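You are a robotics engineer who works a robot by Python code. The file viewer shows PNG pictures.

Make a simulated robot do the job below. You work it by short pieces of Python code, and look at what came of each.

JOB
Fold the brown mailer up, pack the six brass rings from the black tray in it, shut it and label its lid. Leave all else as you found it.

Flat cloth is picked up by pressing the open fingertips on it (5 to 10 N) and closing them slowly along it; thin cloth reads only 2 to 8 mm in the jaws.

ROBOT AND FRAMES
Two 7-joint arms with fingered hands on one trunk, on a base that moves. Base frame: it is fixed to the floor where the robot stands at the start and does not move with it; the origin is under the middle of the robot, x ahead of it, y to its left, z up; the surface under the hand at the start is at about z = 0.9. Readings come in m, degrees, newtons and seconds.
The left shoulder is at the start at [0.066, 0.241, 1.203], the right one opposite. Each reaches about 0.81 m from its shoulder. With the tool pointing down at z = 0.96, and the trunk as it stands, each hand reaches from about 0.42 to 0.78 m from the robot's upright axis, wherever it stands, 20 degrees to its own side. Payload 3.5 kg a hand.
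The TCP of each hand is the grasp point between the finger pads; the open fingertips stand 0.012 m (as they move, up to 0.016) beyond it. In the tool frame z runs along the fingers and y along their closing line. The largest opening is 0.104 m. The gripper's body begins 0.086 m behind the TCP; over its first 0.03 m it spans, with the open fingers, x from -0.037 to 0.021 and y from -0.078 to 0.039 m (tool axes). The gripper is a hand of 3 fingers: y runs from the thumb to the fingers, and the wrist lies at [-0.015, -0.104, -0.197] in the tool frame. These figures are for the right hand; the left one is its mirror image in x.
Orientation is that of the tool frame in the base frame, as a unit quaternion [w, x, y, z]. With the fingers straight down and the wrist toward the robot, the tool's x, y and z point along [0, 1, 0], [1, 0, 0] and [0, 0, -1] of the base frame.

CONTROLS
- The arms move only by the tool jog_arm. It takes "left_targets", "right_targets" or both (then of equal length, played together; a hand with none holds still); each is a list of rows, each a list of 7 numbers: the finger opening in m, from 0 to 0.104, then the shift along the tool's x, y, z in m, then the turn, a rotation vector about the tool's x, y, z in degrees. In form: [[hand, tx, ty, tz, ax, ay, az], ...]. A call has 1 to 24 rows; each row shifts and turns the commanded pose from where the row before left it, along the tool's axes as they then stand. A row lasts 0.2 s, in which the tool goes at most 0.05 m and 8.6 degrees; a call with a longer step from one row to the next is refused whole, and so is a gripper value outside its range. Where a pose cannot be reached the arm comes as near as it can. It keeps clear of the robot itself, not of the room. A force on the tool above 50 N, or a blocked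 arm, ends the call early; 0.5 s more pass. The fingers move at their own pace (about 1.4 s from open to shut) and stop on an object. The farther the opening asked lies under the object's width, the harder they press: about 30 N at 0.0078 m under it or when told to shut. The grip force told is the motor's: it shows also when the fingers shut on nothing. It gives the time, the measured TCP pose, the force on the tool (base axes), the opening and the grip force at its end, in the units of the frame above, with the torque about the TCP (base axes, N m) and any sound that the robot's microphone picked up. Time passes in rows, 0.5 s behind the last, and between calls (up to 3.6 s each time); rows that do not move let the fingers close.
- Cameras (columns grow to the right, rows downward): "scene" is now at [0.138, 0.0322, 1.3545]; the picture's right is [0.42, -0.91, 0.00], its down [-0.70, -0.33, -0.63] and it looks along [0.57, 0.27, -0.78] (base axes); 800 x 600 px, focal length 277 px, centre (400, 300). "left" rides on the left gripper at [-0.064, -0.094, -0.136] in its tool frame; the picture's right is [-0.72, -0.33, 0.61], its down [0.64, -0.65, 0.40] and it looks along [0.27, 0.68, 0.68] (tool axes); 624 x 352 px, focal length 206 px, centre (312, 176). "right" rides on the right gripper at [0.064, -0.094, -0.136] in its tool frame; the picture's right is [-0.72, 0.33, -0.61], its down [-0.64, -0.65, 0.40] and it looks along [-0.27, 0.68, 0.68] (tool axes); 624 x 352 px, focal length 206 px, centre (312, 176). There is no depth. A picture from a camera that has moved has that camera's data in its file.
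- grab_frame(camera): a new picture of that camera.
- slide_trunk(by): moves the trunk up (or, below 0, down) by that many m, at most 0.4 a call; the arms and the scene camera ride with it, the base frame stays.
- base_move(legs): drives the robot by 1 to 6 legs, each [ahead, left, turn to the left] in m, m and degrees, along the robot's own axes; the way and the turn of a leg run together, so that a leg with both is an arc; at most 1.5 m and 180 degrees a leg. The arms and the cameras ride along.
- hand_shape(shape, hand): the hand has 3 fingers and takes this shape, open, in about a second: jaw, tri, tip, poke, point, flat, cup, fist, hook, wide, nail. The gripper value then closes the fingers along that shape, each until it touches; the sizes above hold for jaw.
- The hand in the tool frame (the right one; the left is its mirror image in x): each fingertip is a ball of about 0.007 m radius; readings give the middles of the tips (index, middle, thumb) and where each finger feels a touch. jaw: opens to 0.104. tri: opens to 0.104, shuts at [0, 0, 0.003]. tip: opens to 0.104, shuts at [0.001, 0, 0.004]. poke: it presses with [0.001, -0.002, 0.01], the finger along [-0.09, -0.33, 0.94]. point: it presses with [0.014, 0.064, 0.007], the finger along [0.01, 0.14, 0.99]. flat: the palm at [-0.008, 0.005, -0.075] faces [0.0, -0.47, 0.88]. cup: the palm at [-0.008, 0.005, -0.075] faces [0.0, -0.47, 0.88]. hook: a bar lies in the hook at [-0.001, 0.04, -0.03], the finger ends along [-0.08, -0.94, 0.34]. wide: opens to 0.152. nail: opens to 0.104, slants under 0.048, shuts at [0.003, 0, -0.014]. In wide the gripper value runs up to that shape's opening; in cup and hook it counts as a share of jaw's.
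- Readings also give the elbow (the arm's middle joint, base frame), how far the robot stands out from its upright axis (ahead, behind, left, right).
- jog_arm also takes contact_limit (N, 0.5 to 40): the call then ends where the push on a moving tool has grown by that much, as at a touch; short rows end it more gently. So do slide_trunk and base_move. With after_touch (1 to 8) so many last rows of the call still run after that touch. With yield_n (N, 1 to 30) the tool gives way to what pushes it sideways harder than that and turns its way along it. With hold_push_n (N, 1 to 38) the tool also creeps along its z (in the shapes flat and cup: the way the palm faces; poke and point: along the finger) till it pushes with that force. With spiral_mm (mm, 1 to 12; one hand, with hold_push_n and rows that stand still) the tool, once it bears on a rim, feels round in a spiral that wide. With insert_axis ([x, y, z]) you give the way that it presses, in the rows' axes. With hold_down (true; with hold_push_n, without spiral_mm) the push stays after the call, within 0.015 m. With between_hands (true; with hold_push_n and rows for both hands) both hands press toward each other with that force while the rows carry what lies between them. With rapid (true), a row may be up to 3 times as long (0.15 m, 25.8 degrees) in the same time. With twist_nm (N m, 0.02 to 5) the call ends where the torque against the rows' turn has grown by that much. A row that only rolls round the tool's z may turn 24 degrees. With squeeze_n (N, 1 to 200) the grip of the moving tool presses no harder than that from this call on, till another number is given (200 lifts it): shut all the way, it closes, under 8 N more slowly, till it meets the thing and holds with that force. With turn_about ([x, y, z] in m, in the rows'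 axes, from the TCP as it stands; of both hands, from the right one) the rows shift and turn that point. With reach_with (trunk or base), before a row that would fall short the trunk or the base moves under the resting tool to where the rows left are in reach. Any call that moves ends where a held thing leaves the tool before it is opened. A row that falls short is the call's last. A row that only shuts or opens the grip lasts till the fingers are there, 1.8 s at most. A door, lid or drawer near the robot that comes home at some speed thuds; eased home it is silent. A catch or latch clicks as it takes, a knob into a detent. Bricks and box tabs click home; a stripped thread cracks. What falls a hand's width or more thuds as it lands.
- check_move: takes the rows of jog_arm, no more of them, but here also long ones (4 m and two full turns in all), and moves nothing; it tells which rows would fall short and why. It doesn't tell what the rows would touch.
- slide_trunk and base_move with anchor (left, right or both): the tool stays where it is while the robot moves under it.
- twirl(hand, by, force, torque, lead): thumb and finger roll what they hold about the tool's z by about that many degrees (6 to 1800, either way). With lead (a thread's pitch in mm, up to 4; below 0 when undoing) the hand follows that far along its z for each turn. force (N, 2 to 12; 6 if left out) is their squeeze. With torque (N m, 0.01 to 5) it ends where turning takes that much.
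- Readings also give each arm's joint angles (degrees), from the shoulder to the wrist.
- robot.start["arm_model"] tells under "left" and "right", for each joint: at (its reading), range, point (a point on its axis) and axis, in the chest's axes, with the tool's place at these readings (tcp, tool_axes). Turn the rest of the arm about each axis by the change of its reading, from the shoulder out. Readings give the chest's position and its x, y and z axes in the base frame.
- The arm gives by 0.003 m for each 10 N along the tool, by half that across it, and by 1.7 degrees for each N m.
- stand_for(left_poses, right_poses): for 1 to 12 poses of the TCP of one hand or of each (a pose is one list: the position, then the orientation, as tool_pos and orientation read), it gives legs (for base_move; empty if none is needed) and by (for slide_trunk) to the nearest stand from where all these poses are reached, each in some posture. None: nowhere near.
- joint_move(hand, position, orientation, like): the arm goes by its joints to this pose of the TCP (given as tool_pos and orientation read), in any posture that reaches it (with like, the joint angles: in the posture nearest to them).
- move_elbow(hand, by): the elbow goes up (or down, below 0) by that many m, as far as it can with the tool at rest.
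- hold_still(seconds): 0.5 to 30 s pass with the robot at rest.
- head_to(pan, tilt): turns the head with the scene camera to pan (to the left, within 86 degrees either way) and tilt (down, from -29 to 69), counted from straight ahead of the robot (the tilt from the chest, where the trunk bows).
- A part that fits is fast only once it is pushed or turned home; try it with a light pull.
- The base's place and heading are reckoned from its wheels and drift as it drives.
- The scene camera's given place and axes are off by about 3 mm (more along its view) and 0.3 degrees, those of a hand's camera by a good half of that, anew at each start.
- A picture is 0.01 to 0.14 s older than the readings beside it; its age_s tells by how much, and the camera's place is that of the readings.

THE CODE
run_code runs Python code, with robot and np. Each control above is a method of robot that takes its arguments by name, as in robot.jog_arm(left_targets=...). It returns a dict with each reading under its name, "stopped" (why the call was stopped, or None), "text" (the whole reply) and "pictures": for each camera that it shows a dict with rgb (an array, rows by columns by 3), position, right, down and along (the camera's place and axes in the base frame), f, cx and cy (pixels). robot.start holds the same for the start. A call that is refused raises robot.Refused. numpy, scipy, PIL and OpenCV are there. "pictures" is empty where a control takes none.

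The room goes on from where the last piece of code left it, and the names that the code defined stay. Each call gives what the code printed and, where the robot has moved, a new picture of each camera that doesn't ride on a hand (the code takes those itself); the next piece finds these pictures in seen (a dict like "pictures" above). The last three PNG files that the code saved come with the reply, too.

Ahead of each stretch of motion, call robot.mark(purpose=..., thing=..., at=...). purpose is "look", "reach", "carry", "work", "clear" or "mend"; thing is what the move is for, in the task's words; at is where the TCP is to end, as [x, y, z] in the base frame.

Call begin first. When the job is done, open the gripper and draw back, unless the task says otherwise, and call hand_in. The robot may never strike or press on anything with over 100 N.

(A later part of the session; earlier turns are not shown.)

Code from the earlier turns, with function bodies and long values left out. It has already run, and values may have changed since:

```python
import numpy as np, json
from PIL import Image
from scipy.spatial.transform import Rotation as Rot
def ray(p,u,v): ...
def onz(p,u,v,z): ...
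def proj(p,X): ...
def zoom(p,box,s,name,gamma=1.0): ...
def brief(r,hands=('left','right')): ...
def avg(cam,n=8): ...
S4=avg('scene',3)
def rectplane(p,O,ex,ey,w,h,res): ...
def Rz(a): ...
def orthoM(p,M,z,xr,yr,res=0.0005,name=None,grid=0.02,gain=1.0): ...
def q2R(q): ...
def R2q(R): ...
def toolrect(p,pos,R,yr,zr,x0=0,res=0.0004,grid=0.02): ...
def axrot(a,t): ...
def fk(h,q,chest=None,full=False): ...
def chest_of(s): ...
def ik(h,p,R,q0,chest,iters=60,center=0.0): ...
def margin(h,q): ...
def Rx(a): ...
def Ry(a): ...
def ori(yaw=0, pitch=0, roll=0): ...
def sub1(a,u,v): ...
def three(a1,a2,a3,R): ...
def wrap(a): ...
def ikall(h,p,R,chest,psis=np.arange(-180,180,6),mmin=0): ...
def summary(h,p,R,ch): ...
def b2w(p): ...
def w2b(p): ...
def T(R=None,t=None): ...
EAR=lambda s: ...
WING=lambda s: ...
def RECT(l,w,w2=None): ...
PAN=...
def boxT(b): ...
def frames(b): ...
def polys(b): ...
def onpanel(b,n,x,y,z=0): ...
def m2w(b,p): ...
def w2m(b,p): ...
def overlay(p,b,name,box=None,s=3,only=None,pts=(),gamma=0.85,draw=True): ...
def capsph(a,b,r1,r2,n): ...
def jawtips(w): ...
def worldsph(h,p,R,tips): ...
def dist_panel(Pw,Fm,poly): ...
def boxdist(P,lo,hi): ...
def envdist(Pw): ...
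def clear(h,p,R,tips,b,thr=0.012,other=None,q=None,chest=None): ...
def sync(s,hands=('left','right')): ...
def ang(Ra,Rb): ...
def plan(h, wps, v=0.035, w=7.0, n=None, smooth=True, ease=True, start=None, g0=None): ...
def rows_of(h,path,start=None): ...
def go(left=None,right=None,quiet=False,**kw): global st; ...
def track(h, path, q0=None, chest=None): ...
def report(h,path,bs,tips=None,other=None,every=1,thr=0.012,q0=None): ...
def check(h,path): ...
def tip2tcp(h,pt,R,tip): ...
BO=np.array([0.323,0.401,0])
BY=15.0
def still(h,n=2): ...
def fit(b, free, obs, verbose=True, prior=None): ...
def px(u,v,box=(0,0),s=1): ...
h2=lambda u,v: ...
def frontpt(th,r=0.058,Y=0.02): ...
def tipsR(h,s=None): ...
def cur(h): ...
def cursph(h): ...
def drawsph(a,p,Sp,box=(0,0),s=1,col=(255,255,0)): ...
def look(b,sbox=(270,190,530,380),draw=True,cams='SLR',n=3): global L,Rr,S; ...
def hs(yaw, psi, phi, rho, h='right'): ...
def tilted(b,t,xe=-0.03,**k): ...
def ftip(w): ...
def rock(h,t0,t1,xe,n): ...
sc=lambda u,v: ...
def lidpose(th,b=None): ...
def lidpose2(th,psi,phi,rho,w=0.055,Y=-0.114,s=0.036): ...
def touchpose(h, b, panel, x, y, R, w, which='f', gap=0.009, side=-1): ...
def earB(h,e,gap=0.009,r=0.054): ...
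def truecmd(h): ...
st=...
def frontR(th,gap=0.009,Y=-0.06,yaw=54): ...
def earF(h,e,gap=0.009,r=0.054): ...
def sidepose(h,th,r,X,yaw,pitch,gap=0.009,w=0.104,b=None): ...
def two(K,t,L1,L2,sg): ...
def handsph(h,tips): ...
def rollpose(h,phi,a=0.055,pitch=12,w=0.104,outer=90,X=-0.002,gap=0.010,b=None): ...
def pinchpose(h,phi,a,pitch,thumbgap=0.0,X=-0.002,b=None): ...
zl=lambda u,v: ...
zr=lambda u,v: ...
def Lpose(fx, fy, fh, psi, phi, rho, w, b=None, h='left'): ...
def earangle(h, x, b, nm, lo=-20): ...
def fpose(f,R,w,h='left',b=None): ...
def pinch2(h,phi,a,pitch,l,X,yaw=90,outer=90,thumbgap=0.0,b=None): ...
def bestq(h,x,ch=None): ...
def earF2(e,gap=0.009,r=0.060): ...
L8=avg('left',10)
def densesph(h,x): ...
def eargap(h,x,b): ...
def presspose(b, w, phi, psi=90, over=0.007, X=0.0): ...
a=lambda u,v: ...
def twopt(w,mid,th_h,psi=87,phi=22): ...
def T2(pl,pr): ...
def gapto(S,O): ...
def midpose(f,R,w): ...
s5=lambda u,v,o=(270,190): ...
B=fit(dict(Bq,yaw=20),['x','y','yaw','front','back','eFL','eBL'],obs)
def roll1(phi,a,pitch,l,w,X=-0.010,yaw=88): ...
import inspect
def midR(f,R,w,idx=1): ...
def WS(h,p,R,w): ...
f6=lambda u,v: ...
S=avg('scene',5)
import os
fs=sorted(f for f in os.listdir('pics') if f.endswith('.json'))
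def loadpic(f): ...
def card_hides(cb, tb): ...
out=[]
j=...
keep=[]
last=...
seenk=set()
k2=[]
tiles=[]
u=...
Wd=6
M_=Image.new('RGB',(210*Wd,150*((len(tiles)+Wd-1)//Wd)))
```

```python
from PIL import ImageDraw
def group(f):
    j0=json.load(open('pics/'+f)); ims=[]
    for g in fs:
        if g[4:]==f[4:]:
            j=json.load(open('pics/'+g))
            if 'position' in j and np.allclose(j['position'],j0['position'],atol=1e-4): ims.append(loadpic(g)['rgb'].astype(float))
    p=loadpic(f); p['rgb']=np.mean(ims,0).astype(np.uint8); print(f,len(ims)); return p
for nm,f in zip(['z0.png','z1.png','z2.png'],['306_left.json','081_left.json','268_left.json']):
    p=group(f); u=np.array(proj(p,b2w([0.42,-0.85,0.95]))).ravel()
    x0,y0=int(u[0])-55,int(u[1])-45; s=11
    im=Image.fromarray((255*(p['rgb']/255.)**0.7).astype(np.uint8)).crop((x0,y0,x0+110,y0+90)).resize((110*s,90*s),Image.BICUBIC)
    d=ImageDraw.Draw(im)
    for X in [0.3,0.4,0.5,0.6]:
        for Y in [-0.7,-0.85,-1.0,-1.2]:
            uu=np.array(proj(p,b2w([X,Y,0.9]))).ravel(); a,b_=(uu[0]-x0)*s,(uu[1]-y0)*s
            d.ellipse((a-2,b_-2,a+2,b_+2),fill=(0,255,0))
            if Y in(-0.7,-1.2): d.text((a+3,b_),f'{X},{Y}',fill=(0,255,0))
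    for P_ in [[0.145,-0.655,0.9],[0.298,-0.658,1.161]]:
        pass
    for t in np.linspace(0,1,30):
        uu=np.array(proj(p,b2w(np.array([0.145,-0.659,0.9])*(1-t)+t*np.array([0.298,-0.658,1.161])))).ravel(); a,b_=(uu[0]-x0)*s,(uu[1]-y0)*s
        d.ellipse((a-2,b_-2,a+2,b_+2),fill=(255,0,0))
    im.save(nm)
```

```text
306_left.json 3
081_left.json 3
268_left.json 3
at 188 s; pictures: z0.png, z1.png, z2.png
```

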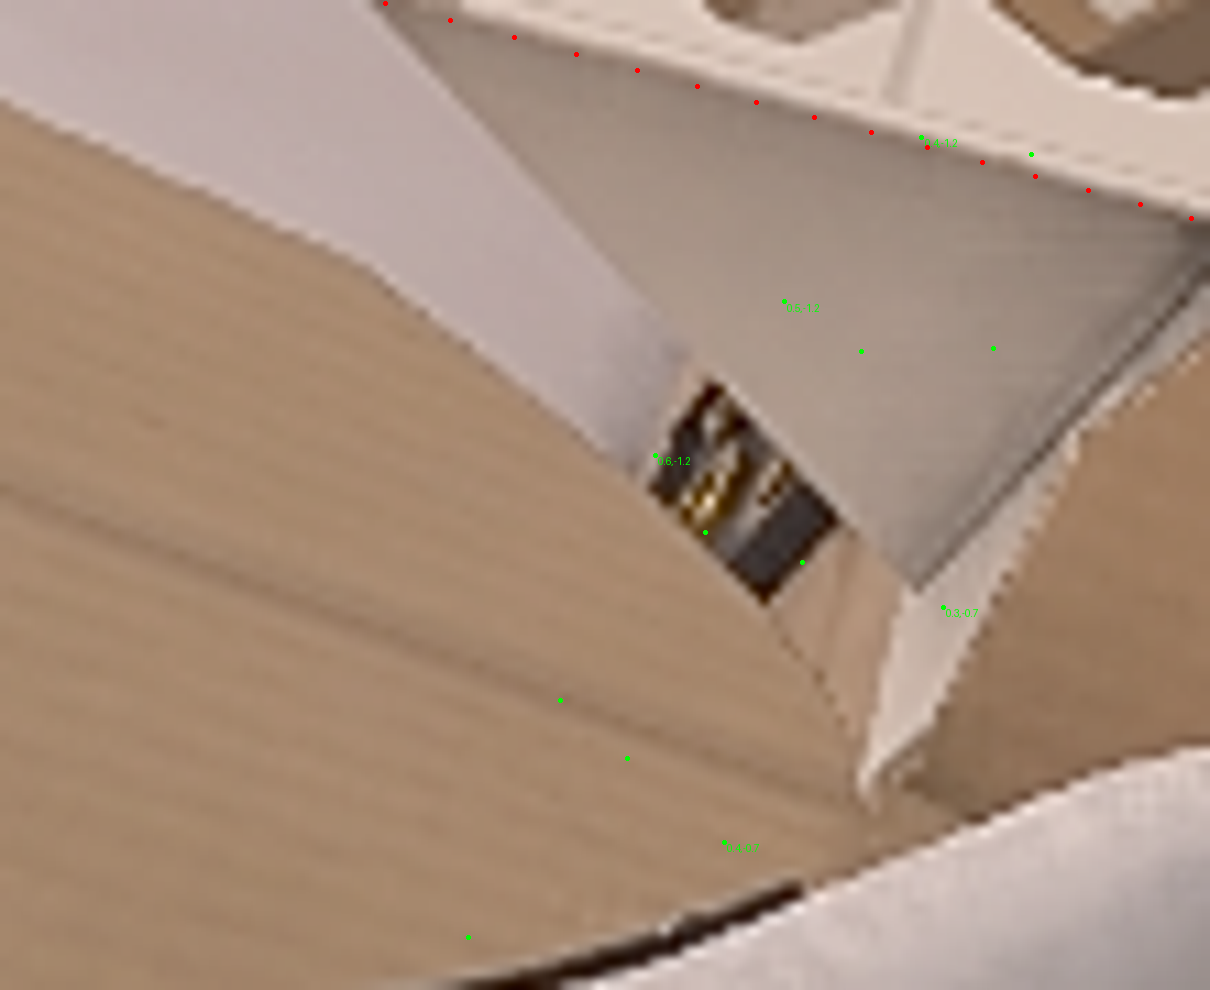

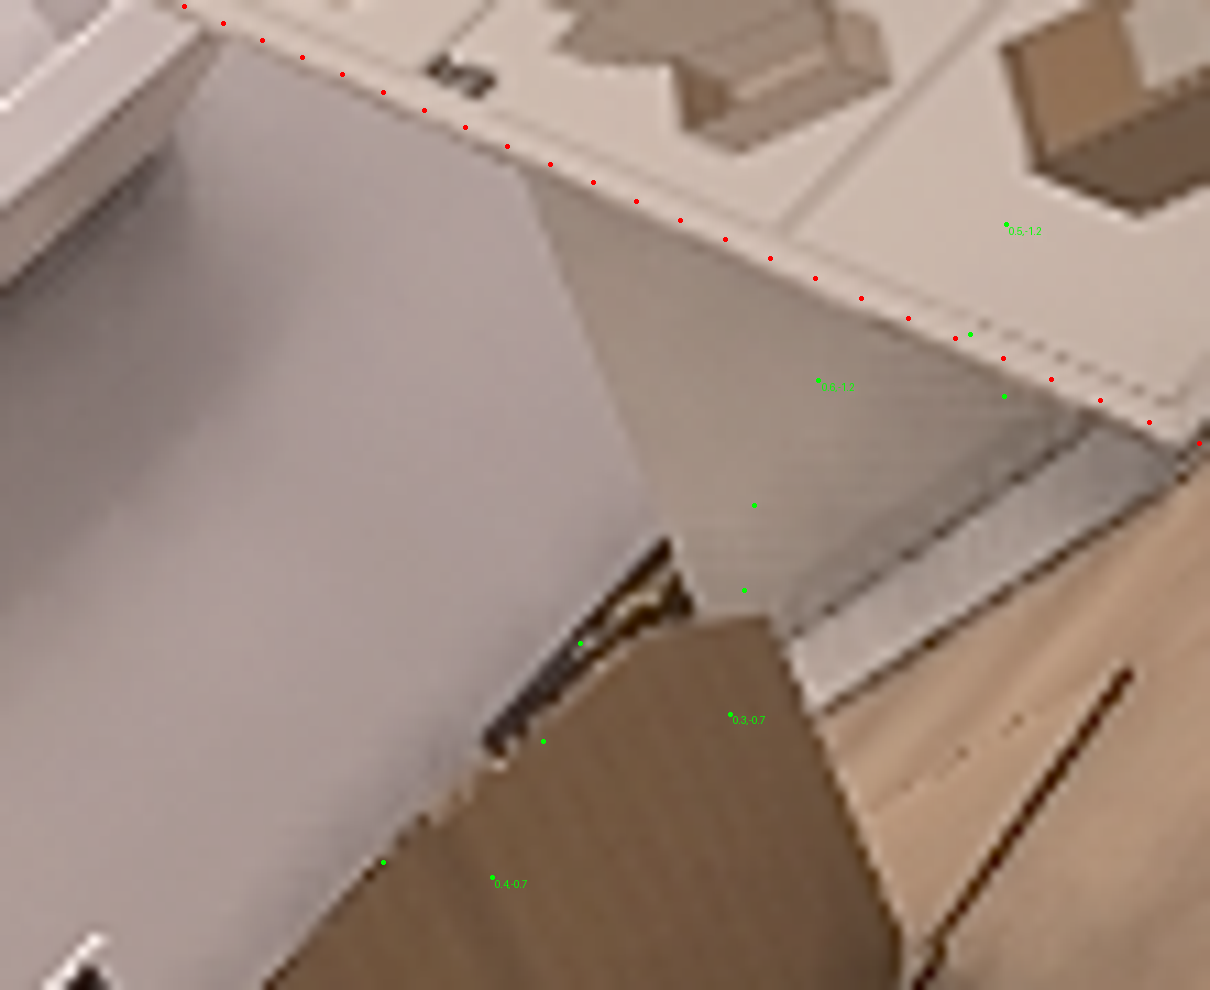

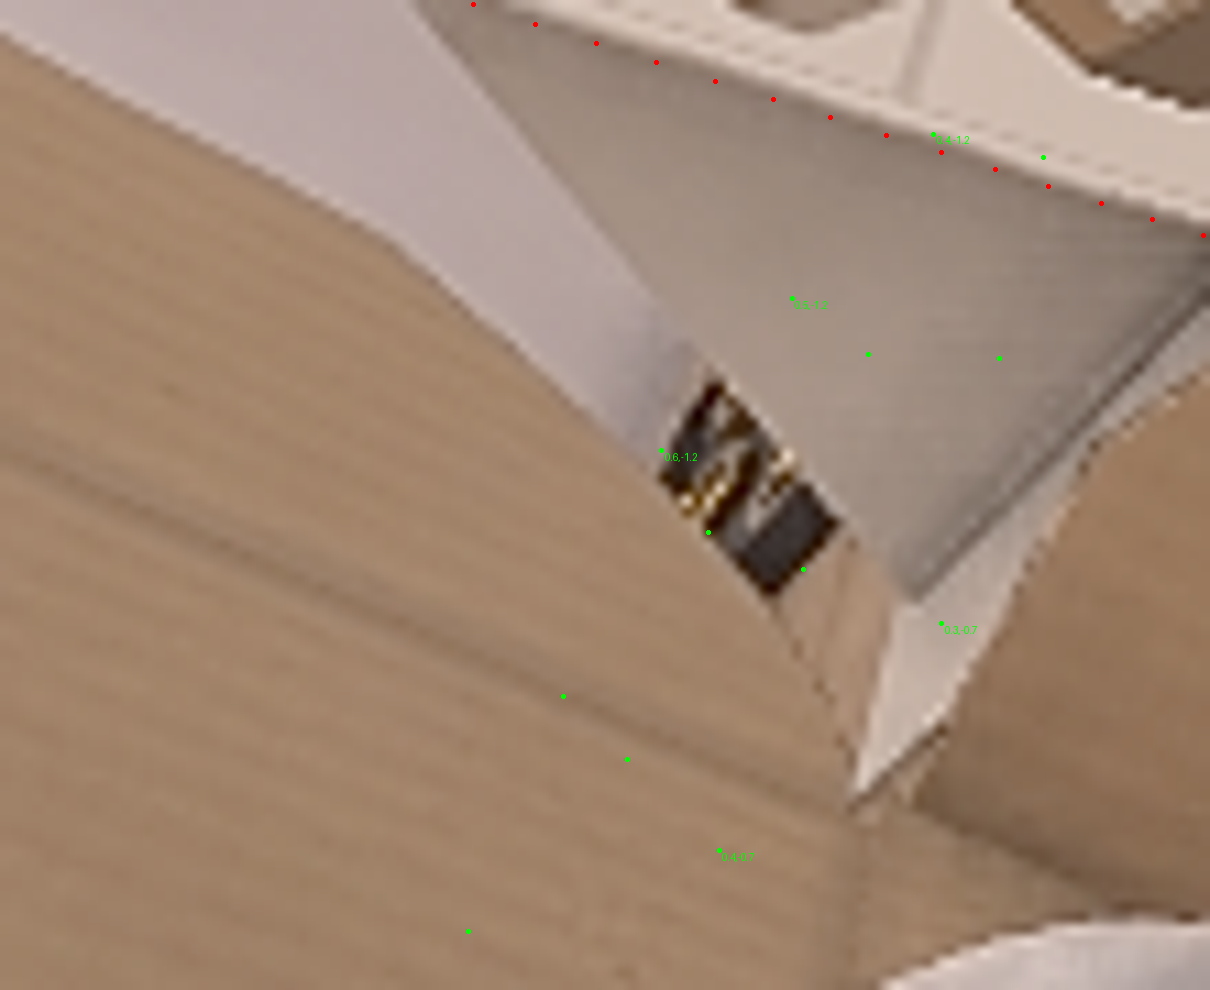

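```python
def zp(f):
    p=group(f); u=np.array(proj(p,b2w([0.42,-0.85,0.95]))).ravel()
    x0,y0=int(u[0])-55,int(u[1])-45
    return p,(lambda a,b_:(x0+a/11,y0+b_/11))
pA,fA=zp('306_left.json'); pB,fB=zp('081_left.json')
for nm,uv,z in [('near bottom r',(840,522),0.9),('near bottom l',(765,603),0.9),('far rim r',(712,380),0.92),('far rim l',(650,485),0.92),('ring1',(712,490),0.91),('ring2',(775,482),0.91),('ring3',(725,425),0.91),('prop foot',(915,592),0.903),('prop foot2',(1200,280),0.903),('foot corner',(862,790),0.903),('foot edge',(903,595),0.903),('bench back',(685,355),0.9)]:
    print(nm,np.round(w2b(onz(pA,*fA(*uv),z)),3))
for nm,uv,z in [('rim far l',(487,735),0.92),('rim far r',(665,538),0.92),('ring',(640,598),0.915),('corner bottom',(497,757),0.9)]:
    print(nm,np.round(w2b(onz(pB,*fB(*uv),z)),3))
# sill
for X in [0.55,0.57,0.59]:
    for uv in [(475,85),(457,114),(10,114),(10,85)]:
        d=ray(S,500+uv[0]/3,100+uv[1]/3); d=d[1] if isinstance(d,tuple) else d
        cb=w2b(S['position']); db=w2b(S['position']+d)-cb; t=(X-cb[0])/db[0]; print(X,uv,np.round(cb+t*db,3),end=' ')
    print()
```

```text
306_left.json 3
081_left.json 3
near bottom r [ 0.379 -0.849  0.9  ]
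near bottom l [ 0.421 -0.851  0.9  ]
far rim r [ 0.479 -1.065  0.92 ]
far rim l [ 0.507 -1.019  0.92 ]
ring1 [ 0.472 -0.982  0.91 ]
ring2 [ 0.413 -0.907  0.91 ]
ring3 [ 0.483 -1.047  0.91 ]
prop foot [ 0.311 -0.717  0.903]
prop foot2 [ 0.193 -0.719  0.903]
foot corner [ 0.316 -0.632  0.903]
foot edge [ 0.317 -0.724  0.903]
bench back [ 0.615 -1.322  0.9  ]
rim far l [ 0.478 -0.809  0.92 ]
rim far r [ 0.479 -0.93   0.92 ]
ring [ 0.459 -0.881  0.915]
corner bottom [ 0.561 -0.89   0.9  ]
0.55 (475, 85) [ 0.55  -1.016  1.203] 0.55 (457, 114) [ 0.55  -1.016  1.179] 0.55 (10, 114) [ 0.55  -0.586  1.179] 0.55 (10, 85) [ 0.55  -0.58   1.203] 
0.57 (475, 85) [ 0.57  -1.032  1.197] 0.57 (457, 114) [ 0.57  -1.032  1.172] 0.57 (10, 114) [ 0.57  -0.593  1.172] 0.57 (10, 85) [ 0.57  -0.586  1.198] 
0.59 (475, 85) [ 0.59  -1.049  1.191] 0.59 (457, 114) [ 0.59  -1.049  1.166] 0.59 (10, 114) [ 0.59  -0.6    1.166] 0.59 (10, 85) [ 0.59  -0.593  1.192]
at 188 s; pictures: none, as the robot has not moved
```

```python
print(robot.start['chest position'],robot.start['chest axes'])
print(type(chest_of(st)), chest_of(st))
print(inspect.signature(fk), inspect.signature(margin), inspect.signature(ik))
x=ikall('right',*cur('right'),chest_of(st)); print(type(x),len(x),x[0])
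o_=fk('right',np.array(st['right_joint angles']),chest_of(st)) if True else None
print([np.shape(a) for a in o_]); print(o_)
print(robot.start['arm_model']['right'])
print(worldsph('right',np.zeros(3),np.eye(3),jawtips(0.05)))
```

```text
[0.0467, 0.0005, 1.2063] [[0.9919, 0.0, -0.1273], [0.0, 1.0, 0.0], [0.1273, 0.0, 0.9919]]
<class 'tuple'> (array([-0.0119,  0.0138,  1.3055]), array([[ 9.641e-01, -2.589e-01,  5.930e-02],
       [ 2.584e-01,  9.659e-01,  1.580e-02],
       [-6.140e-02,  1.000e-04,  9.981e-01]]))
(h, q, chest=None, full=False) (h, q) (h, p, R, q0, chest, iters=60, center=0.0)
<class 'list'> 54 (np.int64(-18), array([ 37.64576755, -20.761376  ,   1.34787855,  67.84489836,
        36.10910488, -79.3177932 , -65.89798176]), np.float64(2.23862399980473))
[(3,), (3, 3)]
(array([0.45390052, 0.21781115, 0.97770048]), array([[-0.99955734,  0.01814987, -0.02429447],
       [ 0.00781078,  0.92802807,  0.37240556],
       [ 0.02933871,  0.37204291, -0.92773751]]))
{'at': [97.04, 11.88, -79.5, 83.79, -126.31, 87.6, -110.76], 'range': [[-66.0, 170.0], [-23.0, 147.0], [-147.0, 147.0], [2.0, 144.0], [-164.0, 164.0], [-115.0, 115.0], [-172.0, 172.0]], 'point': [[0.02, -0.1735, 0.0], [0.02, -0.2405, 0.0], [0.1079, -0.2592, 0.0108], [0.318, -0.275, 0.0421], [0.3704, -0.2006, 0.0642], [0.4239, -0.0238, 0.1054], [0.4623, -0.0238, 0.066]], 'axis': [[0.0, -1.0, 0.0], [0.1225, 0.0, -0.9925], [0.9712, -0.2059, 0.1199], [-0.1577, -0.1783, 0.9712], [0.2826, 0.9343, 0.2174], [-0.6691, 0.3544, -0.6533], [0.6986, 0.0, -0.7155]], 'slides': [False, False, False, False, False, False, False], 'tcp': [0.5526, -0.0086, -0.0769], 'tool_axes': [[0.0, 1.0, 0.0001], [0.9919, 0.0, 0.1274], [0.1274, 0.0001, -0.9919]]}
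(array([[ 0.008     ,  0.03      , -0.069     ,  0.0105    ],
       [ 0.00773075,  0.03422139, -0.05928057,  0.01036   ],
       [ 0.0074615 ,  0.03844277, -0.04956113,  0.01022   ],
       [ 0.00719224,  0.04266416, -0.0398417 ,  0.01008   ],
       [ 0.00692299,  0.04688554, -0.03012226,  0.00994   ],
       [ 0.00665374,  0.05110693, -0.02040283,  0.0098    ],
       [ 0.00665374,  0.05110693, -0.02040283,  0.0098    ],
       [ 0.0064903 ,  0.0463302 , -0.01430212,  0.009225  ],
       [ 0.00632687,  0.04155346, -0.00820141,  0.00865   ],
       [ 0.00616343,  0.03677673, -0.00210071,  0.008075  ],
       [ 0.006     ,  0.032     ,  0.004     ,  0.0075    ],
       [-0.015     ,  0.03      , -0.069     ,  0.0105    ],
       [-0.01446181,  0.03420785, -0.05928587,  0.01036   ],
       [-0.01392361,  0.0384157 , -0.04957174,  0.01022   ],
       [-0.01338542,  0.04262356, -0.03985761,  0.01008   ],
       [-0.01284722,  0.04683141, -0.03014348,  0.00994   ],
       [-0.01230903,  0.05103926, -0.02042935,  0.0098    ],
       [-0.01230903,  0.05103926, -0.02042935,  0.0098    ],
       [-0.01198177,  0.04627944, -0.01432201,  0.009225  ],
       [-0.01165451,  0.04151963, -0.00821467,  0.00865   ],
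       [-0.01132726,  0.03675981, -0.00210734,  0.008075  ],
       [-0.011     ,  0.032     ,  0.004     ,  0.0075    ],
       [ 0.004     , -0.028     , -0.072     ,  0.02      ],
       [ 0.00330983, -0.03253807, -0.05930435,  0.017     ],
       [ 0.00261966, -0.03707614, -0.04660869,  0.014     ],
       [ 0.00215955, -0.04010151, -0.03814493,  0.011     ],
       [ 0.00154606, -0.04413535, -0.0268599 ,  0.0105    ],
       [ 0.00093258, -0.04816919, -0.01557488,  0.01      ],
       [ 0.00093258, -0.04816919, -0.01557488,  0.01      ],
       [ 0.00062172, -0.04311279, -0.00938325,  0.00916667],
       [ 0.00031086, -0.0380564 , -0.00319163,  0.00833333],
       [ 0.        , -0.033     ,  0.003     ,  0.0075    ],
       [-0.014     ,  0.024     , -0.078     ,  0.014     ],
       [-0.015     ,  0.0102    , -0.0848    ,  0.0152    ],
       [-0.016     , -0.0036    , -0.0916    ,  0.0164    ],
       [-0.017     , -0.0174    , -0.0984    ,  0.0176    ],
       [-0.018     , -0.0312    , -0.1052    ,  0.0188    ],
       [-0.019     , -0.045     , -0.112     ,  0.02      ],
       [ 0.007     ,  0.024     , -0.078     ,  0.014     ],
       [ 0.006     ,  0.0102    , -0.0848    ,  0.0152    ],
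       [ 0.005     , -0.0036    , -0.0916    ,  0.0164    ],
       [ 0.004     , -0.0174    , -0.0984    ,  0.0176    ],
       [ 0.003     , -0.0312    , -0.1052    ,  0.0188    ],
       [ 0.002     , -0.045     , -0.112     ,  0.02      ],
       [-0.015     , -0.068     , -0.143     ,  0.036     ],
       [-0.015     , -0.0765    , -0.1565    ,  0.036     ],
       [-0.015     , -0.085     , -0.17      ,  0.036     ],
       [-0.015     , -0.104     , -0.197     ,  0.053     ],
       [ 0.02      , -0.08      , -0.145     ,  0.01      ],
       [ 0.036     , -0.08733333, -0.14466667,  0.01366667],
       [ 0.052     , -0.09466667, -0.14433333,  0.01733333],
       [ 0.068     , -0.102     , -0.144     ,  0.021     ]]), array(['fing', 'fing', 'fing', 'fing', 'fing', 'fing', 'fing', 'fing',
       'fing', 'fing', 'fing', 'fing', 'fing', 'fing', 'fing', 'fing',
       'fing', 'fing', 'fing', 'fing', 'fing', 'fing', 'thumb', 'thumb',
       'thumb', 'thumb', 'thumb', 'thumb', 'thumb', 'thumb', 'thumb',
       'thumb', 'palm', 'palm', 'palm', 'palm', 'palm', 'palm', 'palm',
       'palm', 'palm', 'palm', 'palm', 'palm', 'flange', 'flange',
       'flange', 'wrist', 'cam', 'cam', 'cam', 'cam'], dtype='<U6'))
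at 188 s; pictures: none, as the robot has not moved
```

```python
o_=fk('right',np.array(st['right_joint angles']),chest_of(st),True); print([np.shape(a) for a in o_]); print(np.round(o_[2],3), st['right_elbow'])
def chest_at(xb,yb,head_b,tz='now'):
    # axis at bench coords, heading relative to the bench normal
    if tz=='now': fwd,z,bow=0.0215,1.3055,3.45
    elif tz=='start': fwd,z,bow=0.0467,1.2063,7.3
    else:
        z=tz; t=(1.3055-z)/0.0992; fwd=0.0215+0.0252*t; bow=3.45+3.85*t
    a=b2w([xb,yb,0]); hd=BY+head_b
    Rh_=Rot.from_euler('z',hd,degrees=True).as_matrix()
    return (a+Rh_@np.array([fwd,0,0])+[0,0,z], Rh_@Rot.from_euler('y',bow,degrees=True).as_matrix())
print(chest_at(*w2b([-0.0345,0.0112,0])[:2],0.2))
def w2bN(P):
    c,s=np.cos(np.radians(BY)),np.sin(np.radians(BY))
    d=P-np.array(BO); return np.stack([c*d[:,0]+s*d[:,1],-s*d[:,0]+c*d[:,1],d[:,2]],1)
def dbox(P,lo,hi):
    return np.linalg.norm(np.maximum(np.maximum(np.array(lo)-P,P-np.array(hi)),0),axis=1)
CB=dict(x0=0.145,x1=0.298,z1=1.163,yl=-0.655,yr=-1.078)
def obst(Sw):
    P=w2bN(Sw[:,:3]); r=Sw[:,3]
    e=np.array([CB['x1']-CB['x0'],0,CB['z1']-0.9]); Ln=np.linalg.norm(e); e=e/Ln; nn=np.array([e[2],0,-e[0]])
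    d=P-np.array([CB['x0'],0,0.9]); loc=np.stack([d@e,P[:,1],d@nn],1)
    out={'card':dbox(loc,[0,CB['yr'],0],[Ln,CB['yl'],0.005])-r,
         'prop':dbox(P,[0.24,CB['yr']+0.05,0.9],[0.315,CB['yl']-0.05,1.07])-r,
         'sill':dbox(P,[0.55,-1.04,1.17],[0.7,0.6,2.5])-r,
         'wall':0.635-P[:,0]-r,
         'disp':dbox(P,[0.39,-0.60,0.9],[0.57,-0.40,0.985])-r}
    return {k:float(v.min()) for k,v in out.items()}
def armsph(h,q,ch):
    pts=fk(h,q,ch,True)[2]; sh,el,wr=pts[1],pts[3],(pts[5]+pts[6])/2
    p,R=fk(h,q,ch)[:2]; wr=p+R@np.array([-0.015*(1 if h=='right' else -1),-0.104,-0.197])
    a=[np.r_[sh+(el-sh)*t,0.045] for t in np.linspace(0,1,6)]+[np.r_[el+(wr-el)*t,0.045-0.012*min(1,t*2)] for t in np.linspace(0,1,12)]
    return np.array(a)
def scan(h,p,R,ch,w=0.05,mm=8,bend=22):
    best=None; Hs=obst(WS(h,p,R,w))
    for psi,q,m in ikall(h,p,R,ch):
        if m<mm or q[3]<bend: continue
        o=obst(armsph(h,q,ch)); c=min(min(o.values()),min(Hs.values()))
        if best is None or c>best[0]: best=(round(c,3),np.round(q).astype(int).tolist(),round(m))
    return best
import time; t0=time.time()
for tz in ['now','start']:
  for (xb,yb,hd) in [(-0.28,-1.15,90),(-0.28,-1.25,90),(-0.28,-1.35,90),(-0.28,-1.2,70),(-0.28,-1.3,70),(-0.28,-1.2,50)]:
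    ch=chest_at(xb,yb,hd,tz); row=[]
    for ring in [(0.40,-0.89),(0.47,-0.89),(0.40,-1.04),(0.48,-1.04)]:
        bb_=None
        for yaw in [45,60,75,90]:
            s_=scan('right',b2w([*ring,0.915]),ori(BY+yaw,0,0),ch)
            if s_ and (bb_ is None or s_[0]>bb_[0]): bb_=(s_[0],yaw)
        row.append(bb_)
    print(tz,(xb,yb,hd),row)
print(time.time()-t0)
```

```text
[(3,), (3, 3), (7, 3), (7, 3)]
[[ 0.052 -0.149  1.304]
 [ 0.07  -0.213  1.304]
 [ 0.136 -0.209  1.243]
 [ 0.3   -0.174  1.112]
 [ 0.366 -0.108  1.1  ]
 [ 0.472  0.047  1.121]
 [ 0.472  0.094  1.093]] [0.3027, -0.1736, 1.1117]
(array([-0.01375215,  0.01683707,  1.3055    ]), array([[ 0.96326759, -0.26218918,  0.05807226],
       [ 0.26171401,  0.96501649,  0.01577788],
       [-0.06017748,  0.        ,  0.99818769]]))
now (-0.28, -1.15, 90) [(-0.004, 90), (0.037, 75), (0.064, 90), (0.085, 75)]
now (-0.28, -1.25, 90) [(-0.004, 90), (0.015, 60), (0.064, 90), (0.092, 75)]
now (-0.28, -1.35, 90) [(-0.021, 60), None, (0.064, 90), (0.092, 75)]
now (-0.28, -1.2, 70) [(-0.004, 90), (0.002, 45), (0.064, 90), (0.092, 75)]
now (-0.28, -1.3, 70) [(-0.023, 60), None, (0.064, 90), (0.092, 75)]
now (-0.28, -1.2, 50) [(-0.024, 45), None, (0.064, 90), (0.065, 60)]
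start (-0.28, -1.15, 90) [(-0.004, 90), (0.03, 75), (0.064, 90), (0.092, 75)]
start (-0.28, -1.25, 90) [(-0.004, 90), (0.021, 60), (0.064, 90), (0.092, 75)]
start (-0.28, -1.35, 90) [(-0.004, 90), (0.01, 60), (0.064, 90), (0.092, 75)]
start (-0.28, -1.2, 70) [(-0.004, 90), (0.026, 75), (0.064, 90), (0.092, 75)]
start (-0.28, -1.3, 70) [(-0.004, 90), (0.001, 60), (0.064, 90), (0.092, 75)]
start (-0.28, -1.2, 50) [(-0.004, 90), (-0.016, 45), (0.064, 90), (0.092, 75)]
17.97447967529297
at 188 s; pictures: none, as the robot has not moved
```

```python
def onYb(p,uv,Y):
    d=ray(p,*uv); d=d[1] if isinstance(d,tuple) else d
    cb=w2b(p['position']); db=w2b(p['position']+d)-cb; return cb+(Y-cb[1])/db[1]*db
print(onYb(pA,fA(385,20),-0.718),onYb(pA,fA(640,300),-0.718),onYb(pB,fB(520,175),-0.718),onYb(pB,fB(660,520),-0.718))
def obst(Sw):
    P=w2bN(Sw[:,:3]); r=Sw[:,3]
    e=np.array([CB['x1']-CB['x0'],0,CB['z1']-0.9]); Ln=np.linalg.norm(e); e=e/Ln; nn=np.array([e[2],0,-e[0]])
    d=P-np.array([CB['x0'],0,0.9]); loc=np.stack([d@e,P[:,1],d@nn],1)
    e2=np.array([PT[0]-0.315,0,PT[1]-0.9]); L2=np.linalg.norm(e2); e2/=L2; n2=np.array([e2[2],0,-e2[0]])
    d2=P-np.array([0.315,0,0.9]); loc2=np.stack([d2@e2,P[:,1],d2@n2],1)
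    out={'card':dbox(loc,[0,CB['yr'],0],[Ln,CB['yl'],0.005])-r,
         'prop':dbox(loc2,[0,CB['yr']+0.05,-0.005],[L2,CB['yl']-0.05,0.0])-r,
         'sill':dbox(P,[0.55,-1.04,1.17],[0.7,0.6,2.5])-r,
         'wall':0.635-P[:,0]-r,
         'disp':dbox(P,[0.39,-0.60,0.9],[0.57,-0.40,0.985])-r}
    return {k:float(v.min()) for k,v in out.items()}
PT=(0.285,1.12)
t0=time.time()
for tz in [1.36,'now','start']:
  for (xb,yb,hd) in [(-0.28,-0.95,90),(-0.28,-1.02,90),(-0.28,-1.08,90),(-0.28,-1.15,90),(-0.31,-1.08,90),(-0.28,-1.05,70),(-0.28,-1.1,105)]:
    ch=chest_at(xb,yb,hd,tz); row=[]
    for ring in [(0.40,-0.89),(0.47,-0.89),(0.40,-1.04),(0.48,-1.04)]:
        bb_=None
        for yaw in [60,75,90,105,120]:
            s_=scan('right',b2w([*ring,0.915]),ori(BY+yaw,0,0),ch)
            if s_ and (bb_ is None or s_[0]>bb_[0]): bb_=(s_[0],yaw)
        row.append(bb_)
    print(tz,(xb,yb,hd),row)
print(time.time()-t0)
```

```text
[ 0.26691137 -0.718       1.05222595] [ 0.28692966 -0.718       0.98760257] [ 0.27320132 -0.718       1.03213488] [ 0.29794281 -0.718       0.94840518]
1.36 (-0.28, -0.95, 90) [(0.04, 105), (0.038, 75), (0.027, 75), None]
1.36 (-0.28, -1.02, 90) [(0.042, 105), (0.042, 75), (0.05, 90), (0.036, 60)]
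1.36 (-0.28, -1.08, 90) [(0.04, 105), (0.039, 60), (0.067, 90), (0.059, 60)]
1.36 (-0.28, -1.15, 90) [(0.032, 105), (0.032, 60), (0.072, 90), (0.079, 60)]
1.36 (-0.31, -1.08, 90) [(0.017, 90), (0.018, 60), (0.054, 90), (0.035, 60)]
1.36 (-0.28, -1.05, 70) [(0.028, 105), (0.028, 60), (0.072, 90), (0.073, 60)]
1.36 (-0.28, -1.1, 105) [(0.03, 105), (0.028, 60), (0.049, 75), (0.032, 60)]
now (-0.28, -0.95, 90) [(0.041, 105), (0.04, 75), (0.03, 75), (0.01, 60)]
now (-0.28, -1.02, 90) [(0.044, 120), (0.044, 75), (0.052, 90), (0.042, 60)]
now (-0.28, -1.08, 90) [(0.042, 105), (0.044, 75), (0.07, 90), (0.064, 60)]
now (-0.28, -1.15, 90) [(0.037, 105), (0.037, 75), (0.072, 90), (0.085, 75)]
now (-0.31, -1.08, 90) [(0.023, 105), (0.023, 60), (0.06, 90), (0.048, 60)]
now (-0.28, -1.05, 70) [(0.025, 120), (0.026, 75), (0.072, 90), (0.08, 60)]
now (-0.28, -1.1, 105) [(0.026, 105), (0.027, 60), (0.049, 75), (0.037, 60)]
start (-0.28, -0.95, 90) [(0.029, 105), (0.028, 75), (0.023, 60), (0.001, 60)]
start (-0.28, -1.02, 90) [(0.033, 120), (0.032, 75), (0.049, 75), (0.039, 60)]
start (-0.28, -1.08, 90) [(0.033, 120), (0.033, 75), (0.071, 90), (0.068, 60)]
start (-0.28, -1.15, 90) [(0.029, 105), (0.03, 75), (0.072, 90), (0.092, 75)]
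start (-0.31, -1.08, 90) [(0.015, 105), (0.014, 60), (0.064, 90), (0.056, 60)]
start (-0.28, -1.05, 70) [(0.035, 120), (0.036, 75), (0.072, 90), (0.092, 75)]
start (-0.28, -1.1, 105) [(0.019, 105), (0.017, 60), (0.049, 75), (0.029, 60)]
25.901829481124878
at 188 s; pictures: none, as the robot has not moved
```

```python
PT=(0.262,1.085)
print(np.round(w2b(m2w(B,[0,0,0])),3), np.round(WING,3))
ch=chest_at(-0.285,-1.03,90)
def listsol(p,R,ch,w=0.05,step=3):
    for psi,q,m in ikall('right',p,R,ch)[::1]:
        if m<8 or psi%12: continue
        o=obst(armsph('right',q,ch)); el=w2b(fk('right',q,ch,True)[2][3])
        print('  ',psi,np.round(q).astype(int).tolist(),round(m),'clr',round(min(o.values()),3),'elb',np.round(el,2))
for ring,yaw in [((0.44,-0.96),90),((0.44,-0.96),60)]:
    print(ring,yaw,obst(WS('right',b2w([*ring,0.915]),ori(BY+yaw,0,0),0.05)))
    listsol(b2w([*ring,0.915]),ori(BY+yaw,0,0),ch)
print('box'); listsol(b2w([0.11,-0.41,0.918]),ori(BY+78,5,0),ch)
```

```text
Traceback (most recent call last):
  File "code159", line 2, in <module>
    print(np.round(w2b(m2w(B,[0,0,0])),3), np.round(WING,3))
                                           ~~~~~~~~^^^^^^^^
TypeError: unsupported operand type(s) for *: 'function' and 'float'
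at 188 s; pictures: none, as the robot has not moved
```

```python
print(np.round(w2b(m2w(B,[0,0,0])),3)); print(PAN['wL']); print(PAN['tuck']); print(PAN['lid'])
ch=chest_at(-0.285,-1.03,90)
def listsol(p,R,ch,w=0.05,step=3):
    for psi,q,m in ikall('right',p,R,ch)[::1]:
        if m<8 or psi%12: continue
        o=obst(armsph('right',q,ch)); el=w2b(fk('right',q,ch,True)[2][3])
        print('  ',psi,np.round(q).astype(int).tolist(),round(m),'clr',round(min(o.values()),3),'elb',np.round(el,2))
for ring,yaw in [((0.44,-0.96),90),((0.44,-0.96),60)]:
    print(ring,yaw,obst(WS('right',b2w([*ring,0.915]),ori(BY+yaw,0,0),0.05)))
    listsol(b2w([*ring,0.915]),ori(BY+yaw,0,0),ch)
print('box'); listsol(b2w([0.11,-0.41,0.918]),ori(BY+78,5,0),ch)
```

```text
46, 64, 55, 105, -69, -81] 17 clr -0.008 elb [ 0.19 -1.13  1.18]
   72 [-49, 46, 64, 55, -75, 69, 99] 17 clr -0.008 elb [ 0.19 -1.13  1.18]
   72 [131, 134, -116, 55, 105, -69, -81] 13 clr -0.008 elb [ 0.19 -1.13  1.18]
   72 [131, 134, -116, 55, -75, 69, 99] 13 clr -0.008 elb [ 0.19 -1.13  1.18]
   84 [-56, 49, 58, 55, 116, -64, -83] 10 clr -0.006 elb [ 0.2  -1.14  1.2 ]
   84 [-56, 49, 58, 55, -64, 64, 97] 10 clr -0.006 elb [ 0.2  -1.14  1.2 ]
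   84 [124, 131, -122, 55, 116, -64, -83] 16 clr -0.006 elb [ 0.2  -1.14  1.2 ]
   84 [124, 131, -122, 55, -64, 64, 97] 16 clr -0.006 elb [ 0.2  -1.14  1.2 ]
   96 [117, 128, -127, 55, 129, -59, -87] 19 clr -0.002 elb [ 0.21 -1.14  1.22]
   96 [117, 128, -127, 55, -51, 59, 93] 19 clr -0.002 elb [ 0.21 -1.14  1.22]
   108 [110, 125, -132, 55, 142, -55, -92] 15 clr 0.004 elb [ 0.22 -1.13  1.24]
   108 [110, 125, -132, 55, -38, 55, 88] 15 clr 0.004 elb [ 0.22 -1.13  1.24]
   120 [103, 121, -137, 55, -24, 52, 82] 10 clr 0.011 elb [ 0.22 -1.12  1.26]
(0.44, -0.96) 60 {'card': 0.05405158382911686, 'prop': 0.0373156941254779, 'sill': 0.10786159718384714, 'wall': 0.1490204378402669, 'disp': 0.3026132339473639}
   -180 [29, 105, -120, 77, -103, -38, -135] 27 clr 0.025 elb [ 0.25 -1.02  1.35]
   -180 [29, 105, -120, 77, 77, 38, 45] 27 clr 0.025 elb [ 0.25 -1.02  1.35]
   -168 [0, 103, -102, 77, -92, -46, -137] 35 clr 0.025 elb [ 0.26 -0.99  1.34]
   -168 [0, 103, -102, 77, 88, 46, 43] 44 clr 0.025 elb [ 0.26 -0.99  1.34]
   -156 [147, 77, 102, 77, -84, -54, -136] 23 clr 0.022 elb [ 0.26 -0.96  1.33]
   -156 [147, 77, 102, 77, 96, 54, 44] 23 clr 0.022 elb [ 0.26 -0.96  1.33]
   -156 [-33, 103, -78, 77, -84, -54, -136] 33 clr 0.023 elb [ 0.26 -0.96  1.33]
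   -156 [-33, 103, -78, 77, 96, 54, 44] 33 clr 0.023 elb [ 0.26 -0.96  1.33]
   -144 [118, 75, 120, 77, -75, -61, -135] 27 clr 0.018 elb [ 0.25 -0.93  1.31]
   -144 [118, 75, 120, 77, 105, 61, 45] 27 clr 0.018 elb [ 0.25 -0.93  1.31]
   -132 [98, 71, 129, 77, -67, -68, -132] 18 clr 0.011 elb [ 0.25 -0.91  1.29]
   -132 [98, 71, 129, 77, 113, 68, 48] 18 clr 0.011 elb [ 0.25 -0.91  1.29]
   -120 [84, 66, 133, 77, -59, -75, -128] 14 clr 0.0 elb [ 0.24 -0.89  1.27]
   -120 [84, 66, 133, 77, 121, 75, 52] 14 clr 0.0 elb [ 0.24 -0.89  1.27]
   -108 [72, 61, 134, 77, -51, -82, -124] 13 clr -0.014 elb [ 0.23 -0.88  1.24]
   -108 [72, 61, 134, 77, 129, 82, 56] 13 clr -0.014 elb [ 0.23 -0.88  1.24]
   -96 [62, 56, 133, 77, -42, -87, -118] 14 clr -0.031 elb [ 0.22 -0.87  1.21]
   -96 [62, 56, 133, 77, 138, 87, 62] 14 clr -0.031 elb [ 0.22 -0.87  1.21]
   -84 [53, 51, 131, 77, -33, -92, -112] 16 clr -0.034 elb [ 0.2  -0.87  1.18]
   -84 [53, 51, 131, 77, 147, 92, 68] 16 clr -0.034 elb [ 0.2  -0.87  1.18]
   -72 [44, 47, 127, 77, -23, -96, -105] 19 clr -0.034 elb [ 0.19 -0.88  1.15]
   -60 [36, 43, 124, 77, -13, -98, -98] 17 clr -0.033 elb [ 0.18 -0.89  1.12]
   -48 [28, 39, 119, 77, -3, -99, -90] 16 clr -0.033 elb [ 0.16 -0.91  1.1 ]
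   -36 [20, 36, 114, 77, 7, -99, -83] 16 clr -0.033 elb [ 0.15 -0.93  1.08]
   -24 [12, 33, 109, 77, 18, -97, -75] 18 clr -0.034 elb [ 0.14 -0.96  1.07]
   -12 [4, 31, 104, 77, 28, -94, -68] 21 clr -0.034 elb [ 0.13 -0.99  1.06]
   -12 [4, 31, 104, 77, -152, 94, 112] 12 clr -0.034 elb [ 0.13 -0.99  1.06]
   0 [-4, 29, 98, 77, 37, -90, -61] 25 clr -0.034 elb [ 0.13 -1.03  1.06]
   0 [-4, 29, 98, 77, -143, 90, 119] 21 clr -0.034 elb [ 0.13 -1.03  1.06]
   12 [-12, 29, 93, 77, 46, -85, -55] 30 clr -0.032 elb [ 0.13 -1.06  1.06]
   12 [-12, 29, 93, 77, -134, 85, 125] 30 clr -0.032 elb [ 0.13 -1.06  1.06]
   24 [-21, 29, 87, 77, 54, -79, -50] 36 clr -0.029 elb [ 0.13 -1.09  1.07]
   24 [-21, 29, 87, 77, -126, 79, 130] 36 clr -0.029 elb [ 0.13 -1.09  1.07]
   36 [-29, 29, 81, 77, 63, -72, -46] 37 clr -0.023 elb [ 0.13 -1.12  1.09]
   36 [-29, 29, 81, 77, -117, 72, 134] 37 clr -0.023 elb [ 0.13 -1.12  1.09]
   48 [-37, 31, 76, 77, 71, -65, -43] 29 clr -0.015 elb [ 0.13 -1.14  1.11]
   48 [-37, 31, 76, 77, -109, 65, 137] 29 clr -0.015 elb [ 0.13 -1.14  1.11]
   60 [-45, 33, 71, 77, 79, -58, -41] 21 clr -0.007 elb [ 0.14 -1.16  1.14]
   60 [-45, 33, 71, 77, -101, 58, 139] 21 clr -0.007 elb [ 0.14 -1.16  1.14]
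   72 [-53, 36, 66, 77, 87, -50, -39] 13 clr -0.003 elb [ 0.15 -1.17  1.17]
   72 [-53, 36, 66, 77, -93, 50, 141] 13 clr -0.002 elb [ 0.15 -1.17  1.17]
   96 [111, 137, -124, 77, 108, -35, -42] 10 clr -0.003 elb [ 0.18 -1.18  1.23]
   96 [111, 137, -124, 77, -72, 35, 138] 10 clr -0.003 elb [ 0.18 -1.18  1.23]
   108 [103, 133, -127, 77, 122, -28, -49] 14 clr -0.002 elb [ 0.19 -1.17  1.26]
   108 [103, 133, -127, 77, -58, 28, 131] 14 clr -0.002 elb [ 0.19 -1.17  1.26]
   120 [94, 129, -131, 77, 143, -22, -61] 16 clr 0.002 elb [ 0.2  -1.16  1.28]
   120 [94, 129, -131, 77, -37, 22, 119] 16 clr 0.002 elb [ 0.2  -1.16  1.28]
   132 [85, 124, -133, 77, -9, 19, 99] 14 clr 0.007 elb [ 0.22 -1.14  1.31]
   144 [75, 119, -134, 77, 22, 20, 76] 13 clr 0.013 elb [ 0.23 -1.12  1.33]
   156 [64, 114, -133, 77, -133, -24, -121] 14 clr 0.019 elb [ 0.24 -1.09  1.34]
   156 [64, 114, -133, 77, 47, 24, 59] 14 clr 0.019 elb [ 0.24 -1.09  1.34]
   168 [49, 109, -129, 77, -116, -31, -131] 18 clr 0.023 elb [ 0.25 -1.06  1.35]
   168 [49, 109, -129, 77, 64, 31, 49] 18 clr 0.023 elb [ 0.25 -1.06  1.35]
box
   -132 [93, -6, 136, 66, -50, -29, -91] 11 clr 0.156 elb [-0.05 -0.69  1.28]
   -132 [93, -6, 136, 66, 130, 29, 89] 11 clr 0.156 elb [-0.05 -0.69  1.28]
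   -120 [88, -10, 125, 66, -47, -34, -83] 13 clr 0.156 elb [-0.07 -0.69  1.26]
   -120 [88, -10, 125, 66, 133, 34, 97] 13 clr 0.156 elb [-0.07 -0.69  1.26]
   -108 [82, -13, 113, 66, -44, -39, -75] 10 clr 0.156 elb [-0.09 -0.7   1.24]
   -108 [82, -13, 113, 66, 136, 39, 105] 10 clr 0.156 elb [-0.09 -0.7   1.24]
   -96 [76, -15, 102, 66, -39, -43, -67] 8 clr 0.156 elb [-0.09 -0.7   1.21]
   -96 [76, -15, 102, 66, 141, 43, 113] 8 clr 0.156 elb [-0.09 -0.7   1.21]
   -72 [63, -15, 78, 66, -30, -51, -52] 8 clr 0.156 elb [-0.09 -0.73  1.16]
   -72 [63, -15, 78, 66, 150, 51, 128] 8 clr 0.156 elb [-0.09 -0.73  1.16]
   -60 [57, -13, 66, 66, -25, -54, -44] 10 clr 0.156 elb [-0.08 -0.74  1.14]
   -60 [57, -13, 66, 66, 155, 54, 136] 9 clr 0.156 elb [-0.08 -0.74  1.14]
   -48 [52, -10, 55, 66, -19, -56, -37] 13 clr 0.155 elb [-0.07 -0.75  1.12]
   -36 [47, -6, 44, 66, -13, -58, -29] 17 clr 0.152 elb [-0.05 -0.77  1.1 ]
   -24 [43, -1, 34, 66, -7, -60, -21] 22 clr 0.147 elb [-0.03 -0.78  1.09]
   -12 [40, 5, 23, 66, -1, -60, -13] 28 clr 0.14 elb [-0.01 -0.79  1.08]
   0 [38, 11, 13, 66, 5, -60, -6] 34 clr 0.132 elb [ 0.02 -0.8   1.08]
   12 [37, 17, 3, 66, 11, -59, 2] 40 clr 0.124 elb [ 0.05 -0.81  1.08]
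   24 [37, 23, -7, 66, 17, -57, 10] 46 clr 0.114 elb [ 0.07 -0.81  1.09]
   36 [39, 29, -18, 66, 22, -55, 18] 52 clr 0.1 elb [ 0.1  -0.81  1.1 ]
   48 [42, 35, -30, 66, 28, -52, 25] 58 clr 0.09 elb [ 0.12 -0.81  1.12]
   48 [42, 35, -30, 66, -152, 52, -155] 12 clr 0.09 elb [ 0.12 -0.81  1.12]
   60 [46, 40, -43, 66, 33, -49, 33] 63 clr 0.085 elb [ 0.13 -0.81  1.14]
   60 [46, 40, -43, 66, -147, 49, -147] 17 clr 0.085 elb [ 0.13 -0.81  1.14]
   72 [53, 44, -57, 66, 38, -45, 40] 64 clr 0.085 elb [ 0.15 -0.8   1.16]
   72 [53, 44, -57, 66, -142, 45, -140] 22 clr 0.085 elb [ 0.15 -0.8   1.16]
   84 [61, 47, -73, 66, 42, -41, 48] 64 clr 0.091 elb [ 0.16 -0.79  1.19]
   84 [61, 47, -73, 66, -138, 41, -132] 26 clr 0.091 elb [ 0.16 -0.79  1.19]
   96 [70, 48, -90, 66, 46, -36, 56] 57 clr 0.102 elb [ 0.16 -0.78  1.21]
   96 [70, 48, -90, 66, -134, 36, -124] 30 clr 0.102 elb [ 0.16 -0.78  1.21]
   108 [79, 47, -107, 66, 49, -31, 64] 40 clr 0.117 elb [ 0.16 -0.77  1.24]
   108 [79, 47, -107, 66, -131, 31, -116] 33 clr 0.117 elb [ 0.16 -0.77  1.24]
   120 [87, 44, -123, 66, 51, -26, 73] 24 clr 0.128 elb [ 0.15 -0.76  1.26]
   120 [87, 44, -123, 66, -129, 26, -107] 24 clr 0.128 elb [ 0.15 -0.76  1.26]
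   132 [94, 40, -138, 66, 50, -21, 84] 9 clr 0.138 elb [ 0.13 -0.74  1.28]
   132 [94, 40, -138, 66, -130, 21, -96] 9 clr 0.138 elb [ 0.13 -0.74  1.28]
at 188 s; pictures: none, as the robot has not moved
```

```python
print(np.round(w2b(m2w(B,[0,0,0])),3))
def best_list(p,R,ch,n=4,mm=15):
    out=[]
    for psi,q,m in ikall('right',p,R,ch):
        if m<mm: continue
        o=obst(armsph('right',q,ch)); out.append((round(min(o.values()),3),int(psi),np.round(q).astype(int).tolist(),round(m)))
    out.sort(key=lambda x:-x[0]); return out[:n]
for stand in [(-0.28,-1.03,90),(-0.28,-1.05,75),(-0.28,-1.0,80)]:
  ch=chest_at(*stand); print('STAND',stand)
  for ring,yaw in [((0.44,-0.96),90),((0.44,-0.96),105),((0.41,-0.90),110),((0.48,-1.04),70)]:
    print(ring,yaw,round(min(obst(WS('right',b2w([*ring,0.915]),ori(BY+yaw,0,0),0.05)).values()),3))
    for x in best_list(b2w([*ring,0.915]),ori(BY+yaw,0,0),ch,5): print('    ',x)
```

```text
[ 0.053 -0.294  0.9  ]
STAND (-0.28, -1.03, 90)
(0.44, -0.96) 90 0.061
     (0.041, -168, [18, 96, -120, 58, -118, -62, -136], 27)
     (0.041, -168, [18, 96, -120, 58, 62, 62, 44], 27)
     (0.039, -162, [-10, 95, -97, 58, -112, -65, -138], 34)
     (0.039, -162, [-10, 95, -97, 58, 68, 65, 42], 50)
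     (0.038, -156, [-41, 95, -71, 58, -106, -68, -139], 25)
(0.44, -0.96) 105 0.038
     (0.032, -162, [17, 90, -124, 44, -121, -74, -139], 23)
     (0.032, -162, [17, 90, -124, 44, 59, 74, 41], 23)
     (-0.01, 96, [123, 122, -132, 44, 130, -71, -102], 15)
     (-0.01, 96, [123, 122, -132, 44, -50, 71, 78], 15)
     (-0.014, 90, [126, 124, -129, 44, 124, -73, -101], 18)
(0.41, -0.9) 110 0.054
     (0.044, -180, [-7, 97, -83, 58, -136, -62, -139], 28)
     (0.044, -180, [-7, 97, -83, 58, 44, 62, 41], 50)
     (0.044, -174, [-29, 98, -67, 58, -130, -64, -142], 30)
     (0.044, -174, [-29, 98, -67, 58, 50, 64, 38], 37)
     (0.044, 168, [37, 98, -116, 58, -149, -58, -134], 15)
(0.48, -1.04) 70 0.096
     (0.038, 102, [114, 131, -127, 46, 137, -54, -83], 16)
     (0.038, 102, [114, 131, -127, 46, -43, 54, 97], 16)
     (0.038, 108, [111, 130, -131, 46, 144, -52, -86], 16)
     (0.038, 108, [111, 130, -131, 46, -36, 52, 94], 16)
     (0.03, 66, [-49, 43, 74, 46, 100, -66, -75], 17)
STAND (-0.28, -1.05, 75)
(0.44, -0.96) 90 0.061
     (0.045, 162, [-47, 101, -25, 61, -145, -45, -121], 19)
     (0.045, 162, [-47, 101, -25, 61, 35, 45, 59], 19)
     (0.044, 156, [-39, 99, -28, 61, 27, 43, 63], 27)
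     (0.042, 150, [-28, 96, -34, 61, 18, 42, 67], 38)
     (0.041, 144, [-5, 94, -51, 61, 10, 41, 72], 53)
(0.44, -0.96) 105 0.038
     (0.032, 138, [57, 87, -108, 48, -3, 57, 68], 39)
     (0.03, 132, [16, 87, -61, 48, -10, 57, 71], 46)
     (0.027, 126, [-7, 85, -33, 48, -17, 57, 74], 46)
     (0.025, 120, [-17, 83, -18, 48, -24, 58, 77], 46)
     (0.023, 114, [-20, 81, -9, 48, -30, 59, 80], 46)
(0.41, -0.9) 110 0.054
     (0.029, 132, [84, 84, -129, 56, -10, 51, 74], 18)
     (0.024, 126, [54, 85, -95, 56, -17, 51, 77], 52)
     (0.019, 120, [23, 85, -58, 56, -25, 53, 81], 54)
     (0.013, 114, [4, 83, -34, 56, 148, -54, -96], 16)
     (0.013, 114, [4, 83, -34, 56, -32, 54, 84], 54)
(0.48, -1.04) 70 0.096
     (0.076, 90, [-48, 63, 41, 58, 118, -48, -65], 18)
     (0.076, 90, [-48, 63, 41, 58, -62, 48, 115], 18)
     (0.075, 84, [-44, 60, 43, 58, 111, -51, -63], 22)
     (0.075, 84, [-44, 60, 43, 58, -69, 51, 117], 22)
     (0.074, 78, [-40, 58, 45, 58, 105, -54, -62], 26)
STAND (-0.28, -1.0, 80)
(0.44, -0.96) 90 0.061
     (0.045, -180, [153, 81, 117, 60, -129, -56, -133], 17)
     (0.045, -180, [153, 81, 117, 60, 51, 56, 47], 17)
     (0.045, -180, [-27, 99, -63, 60, -129, -56, -133], 35)
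     (0.045, -180, [-27, 99, -63, 60, 51, 56, 47], 39)
     (0.045, -174, [138, 80, 127, 60, -122, -58, -135], 20)
(0.44, -0.96) 105 0.038
     (0.039, 174, [-49, 94, -35, 47, -145, -65, -133], 17)
     (0.039, 174, [-49, 94, -35, 47, 35, 65, 47], 17)
     (0.038, 168, [-14, 92, -65, 47, 29, 64, 50], 45)
     (0.037, 162, [49, 92, -122, 47, 22, 63, 52], 25)
     (0.0, 102, [-51, 68, 34, 47, 136, -68, -102], 15)
(0.41, -0.9) 110 0.054
     (0.047, 174, [-49, 102, -34, 60, -141, -58, -137], 17)
     (0.047, 174, [-49, 102, -34, 60, 39, 58, 43], 17)
     (0.046, 168, [-40, 100, -38, 60, -148, -57, -134], 16)
     (0.046, 168, [-40, 100, -38, 60, 32, 57, 46], 26)
     (0.045, 162, [-28, 98, -45, 60, 25, 55, 50], 38)
(0.48, -1.04) 70 0.096
     (0.047, 96, [121, 124, -130, 50, 129, -53, -78], 17)
     (0.047, 96, [121, 124, -130, 50, -51, 53, 102], 17)
     (0.046, 90, [124, 125, -128, 50, 122, -55, -76], 19)
     (0.046, 90, [124, 125, -128, 50, -58, 55, 104], 19)
     (0.045, 84, [127, 127, -125, 50, 116, -57, -75], 20)
at 188 s; pictures: none, as the robot has not moved
```

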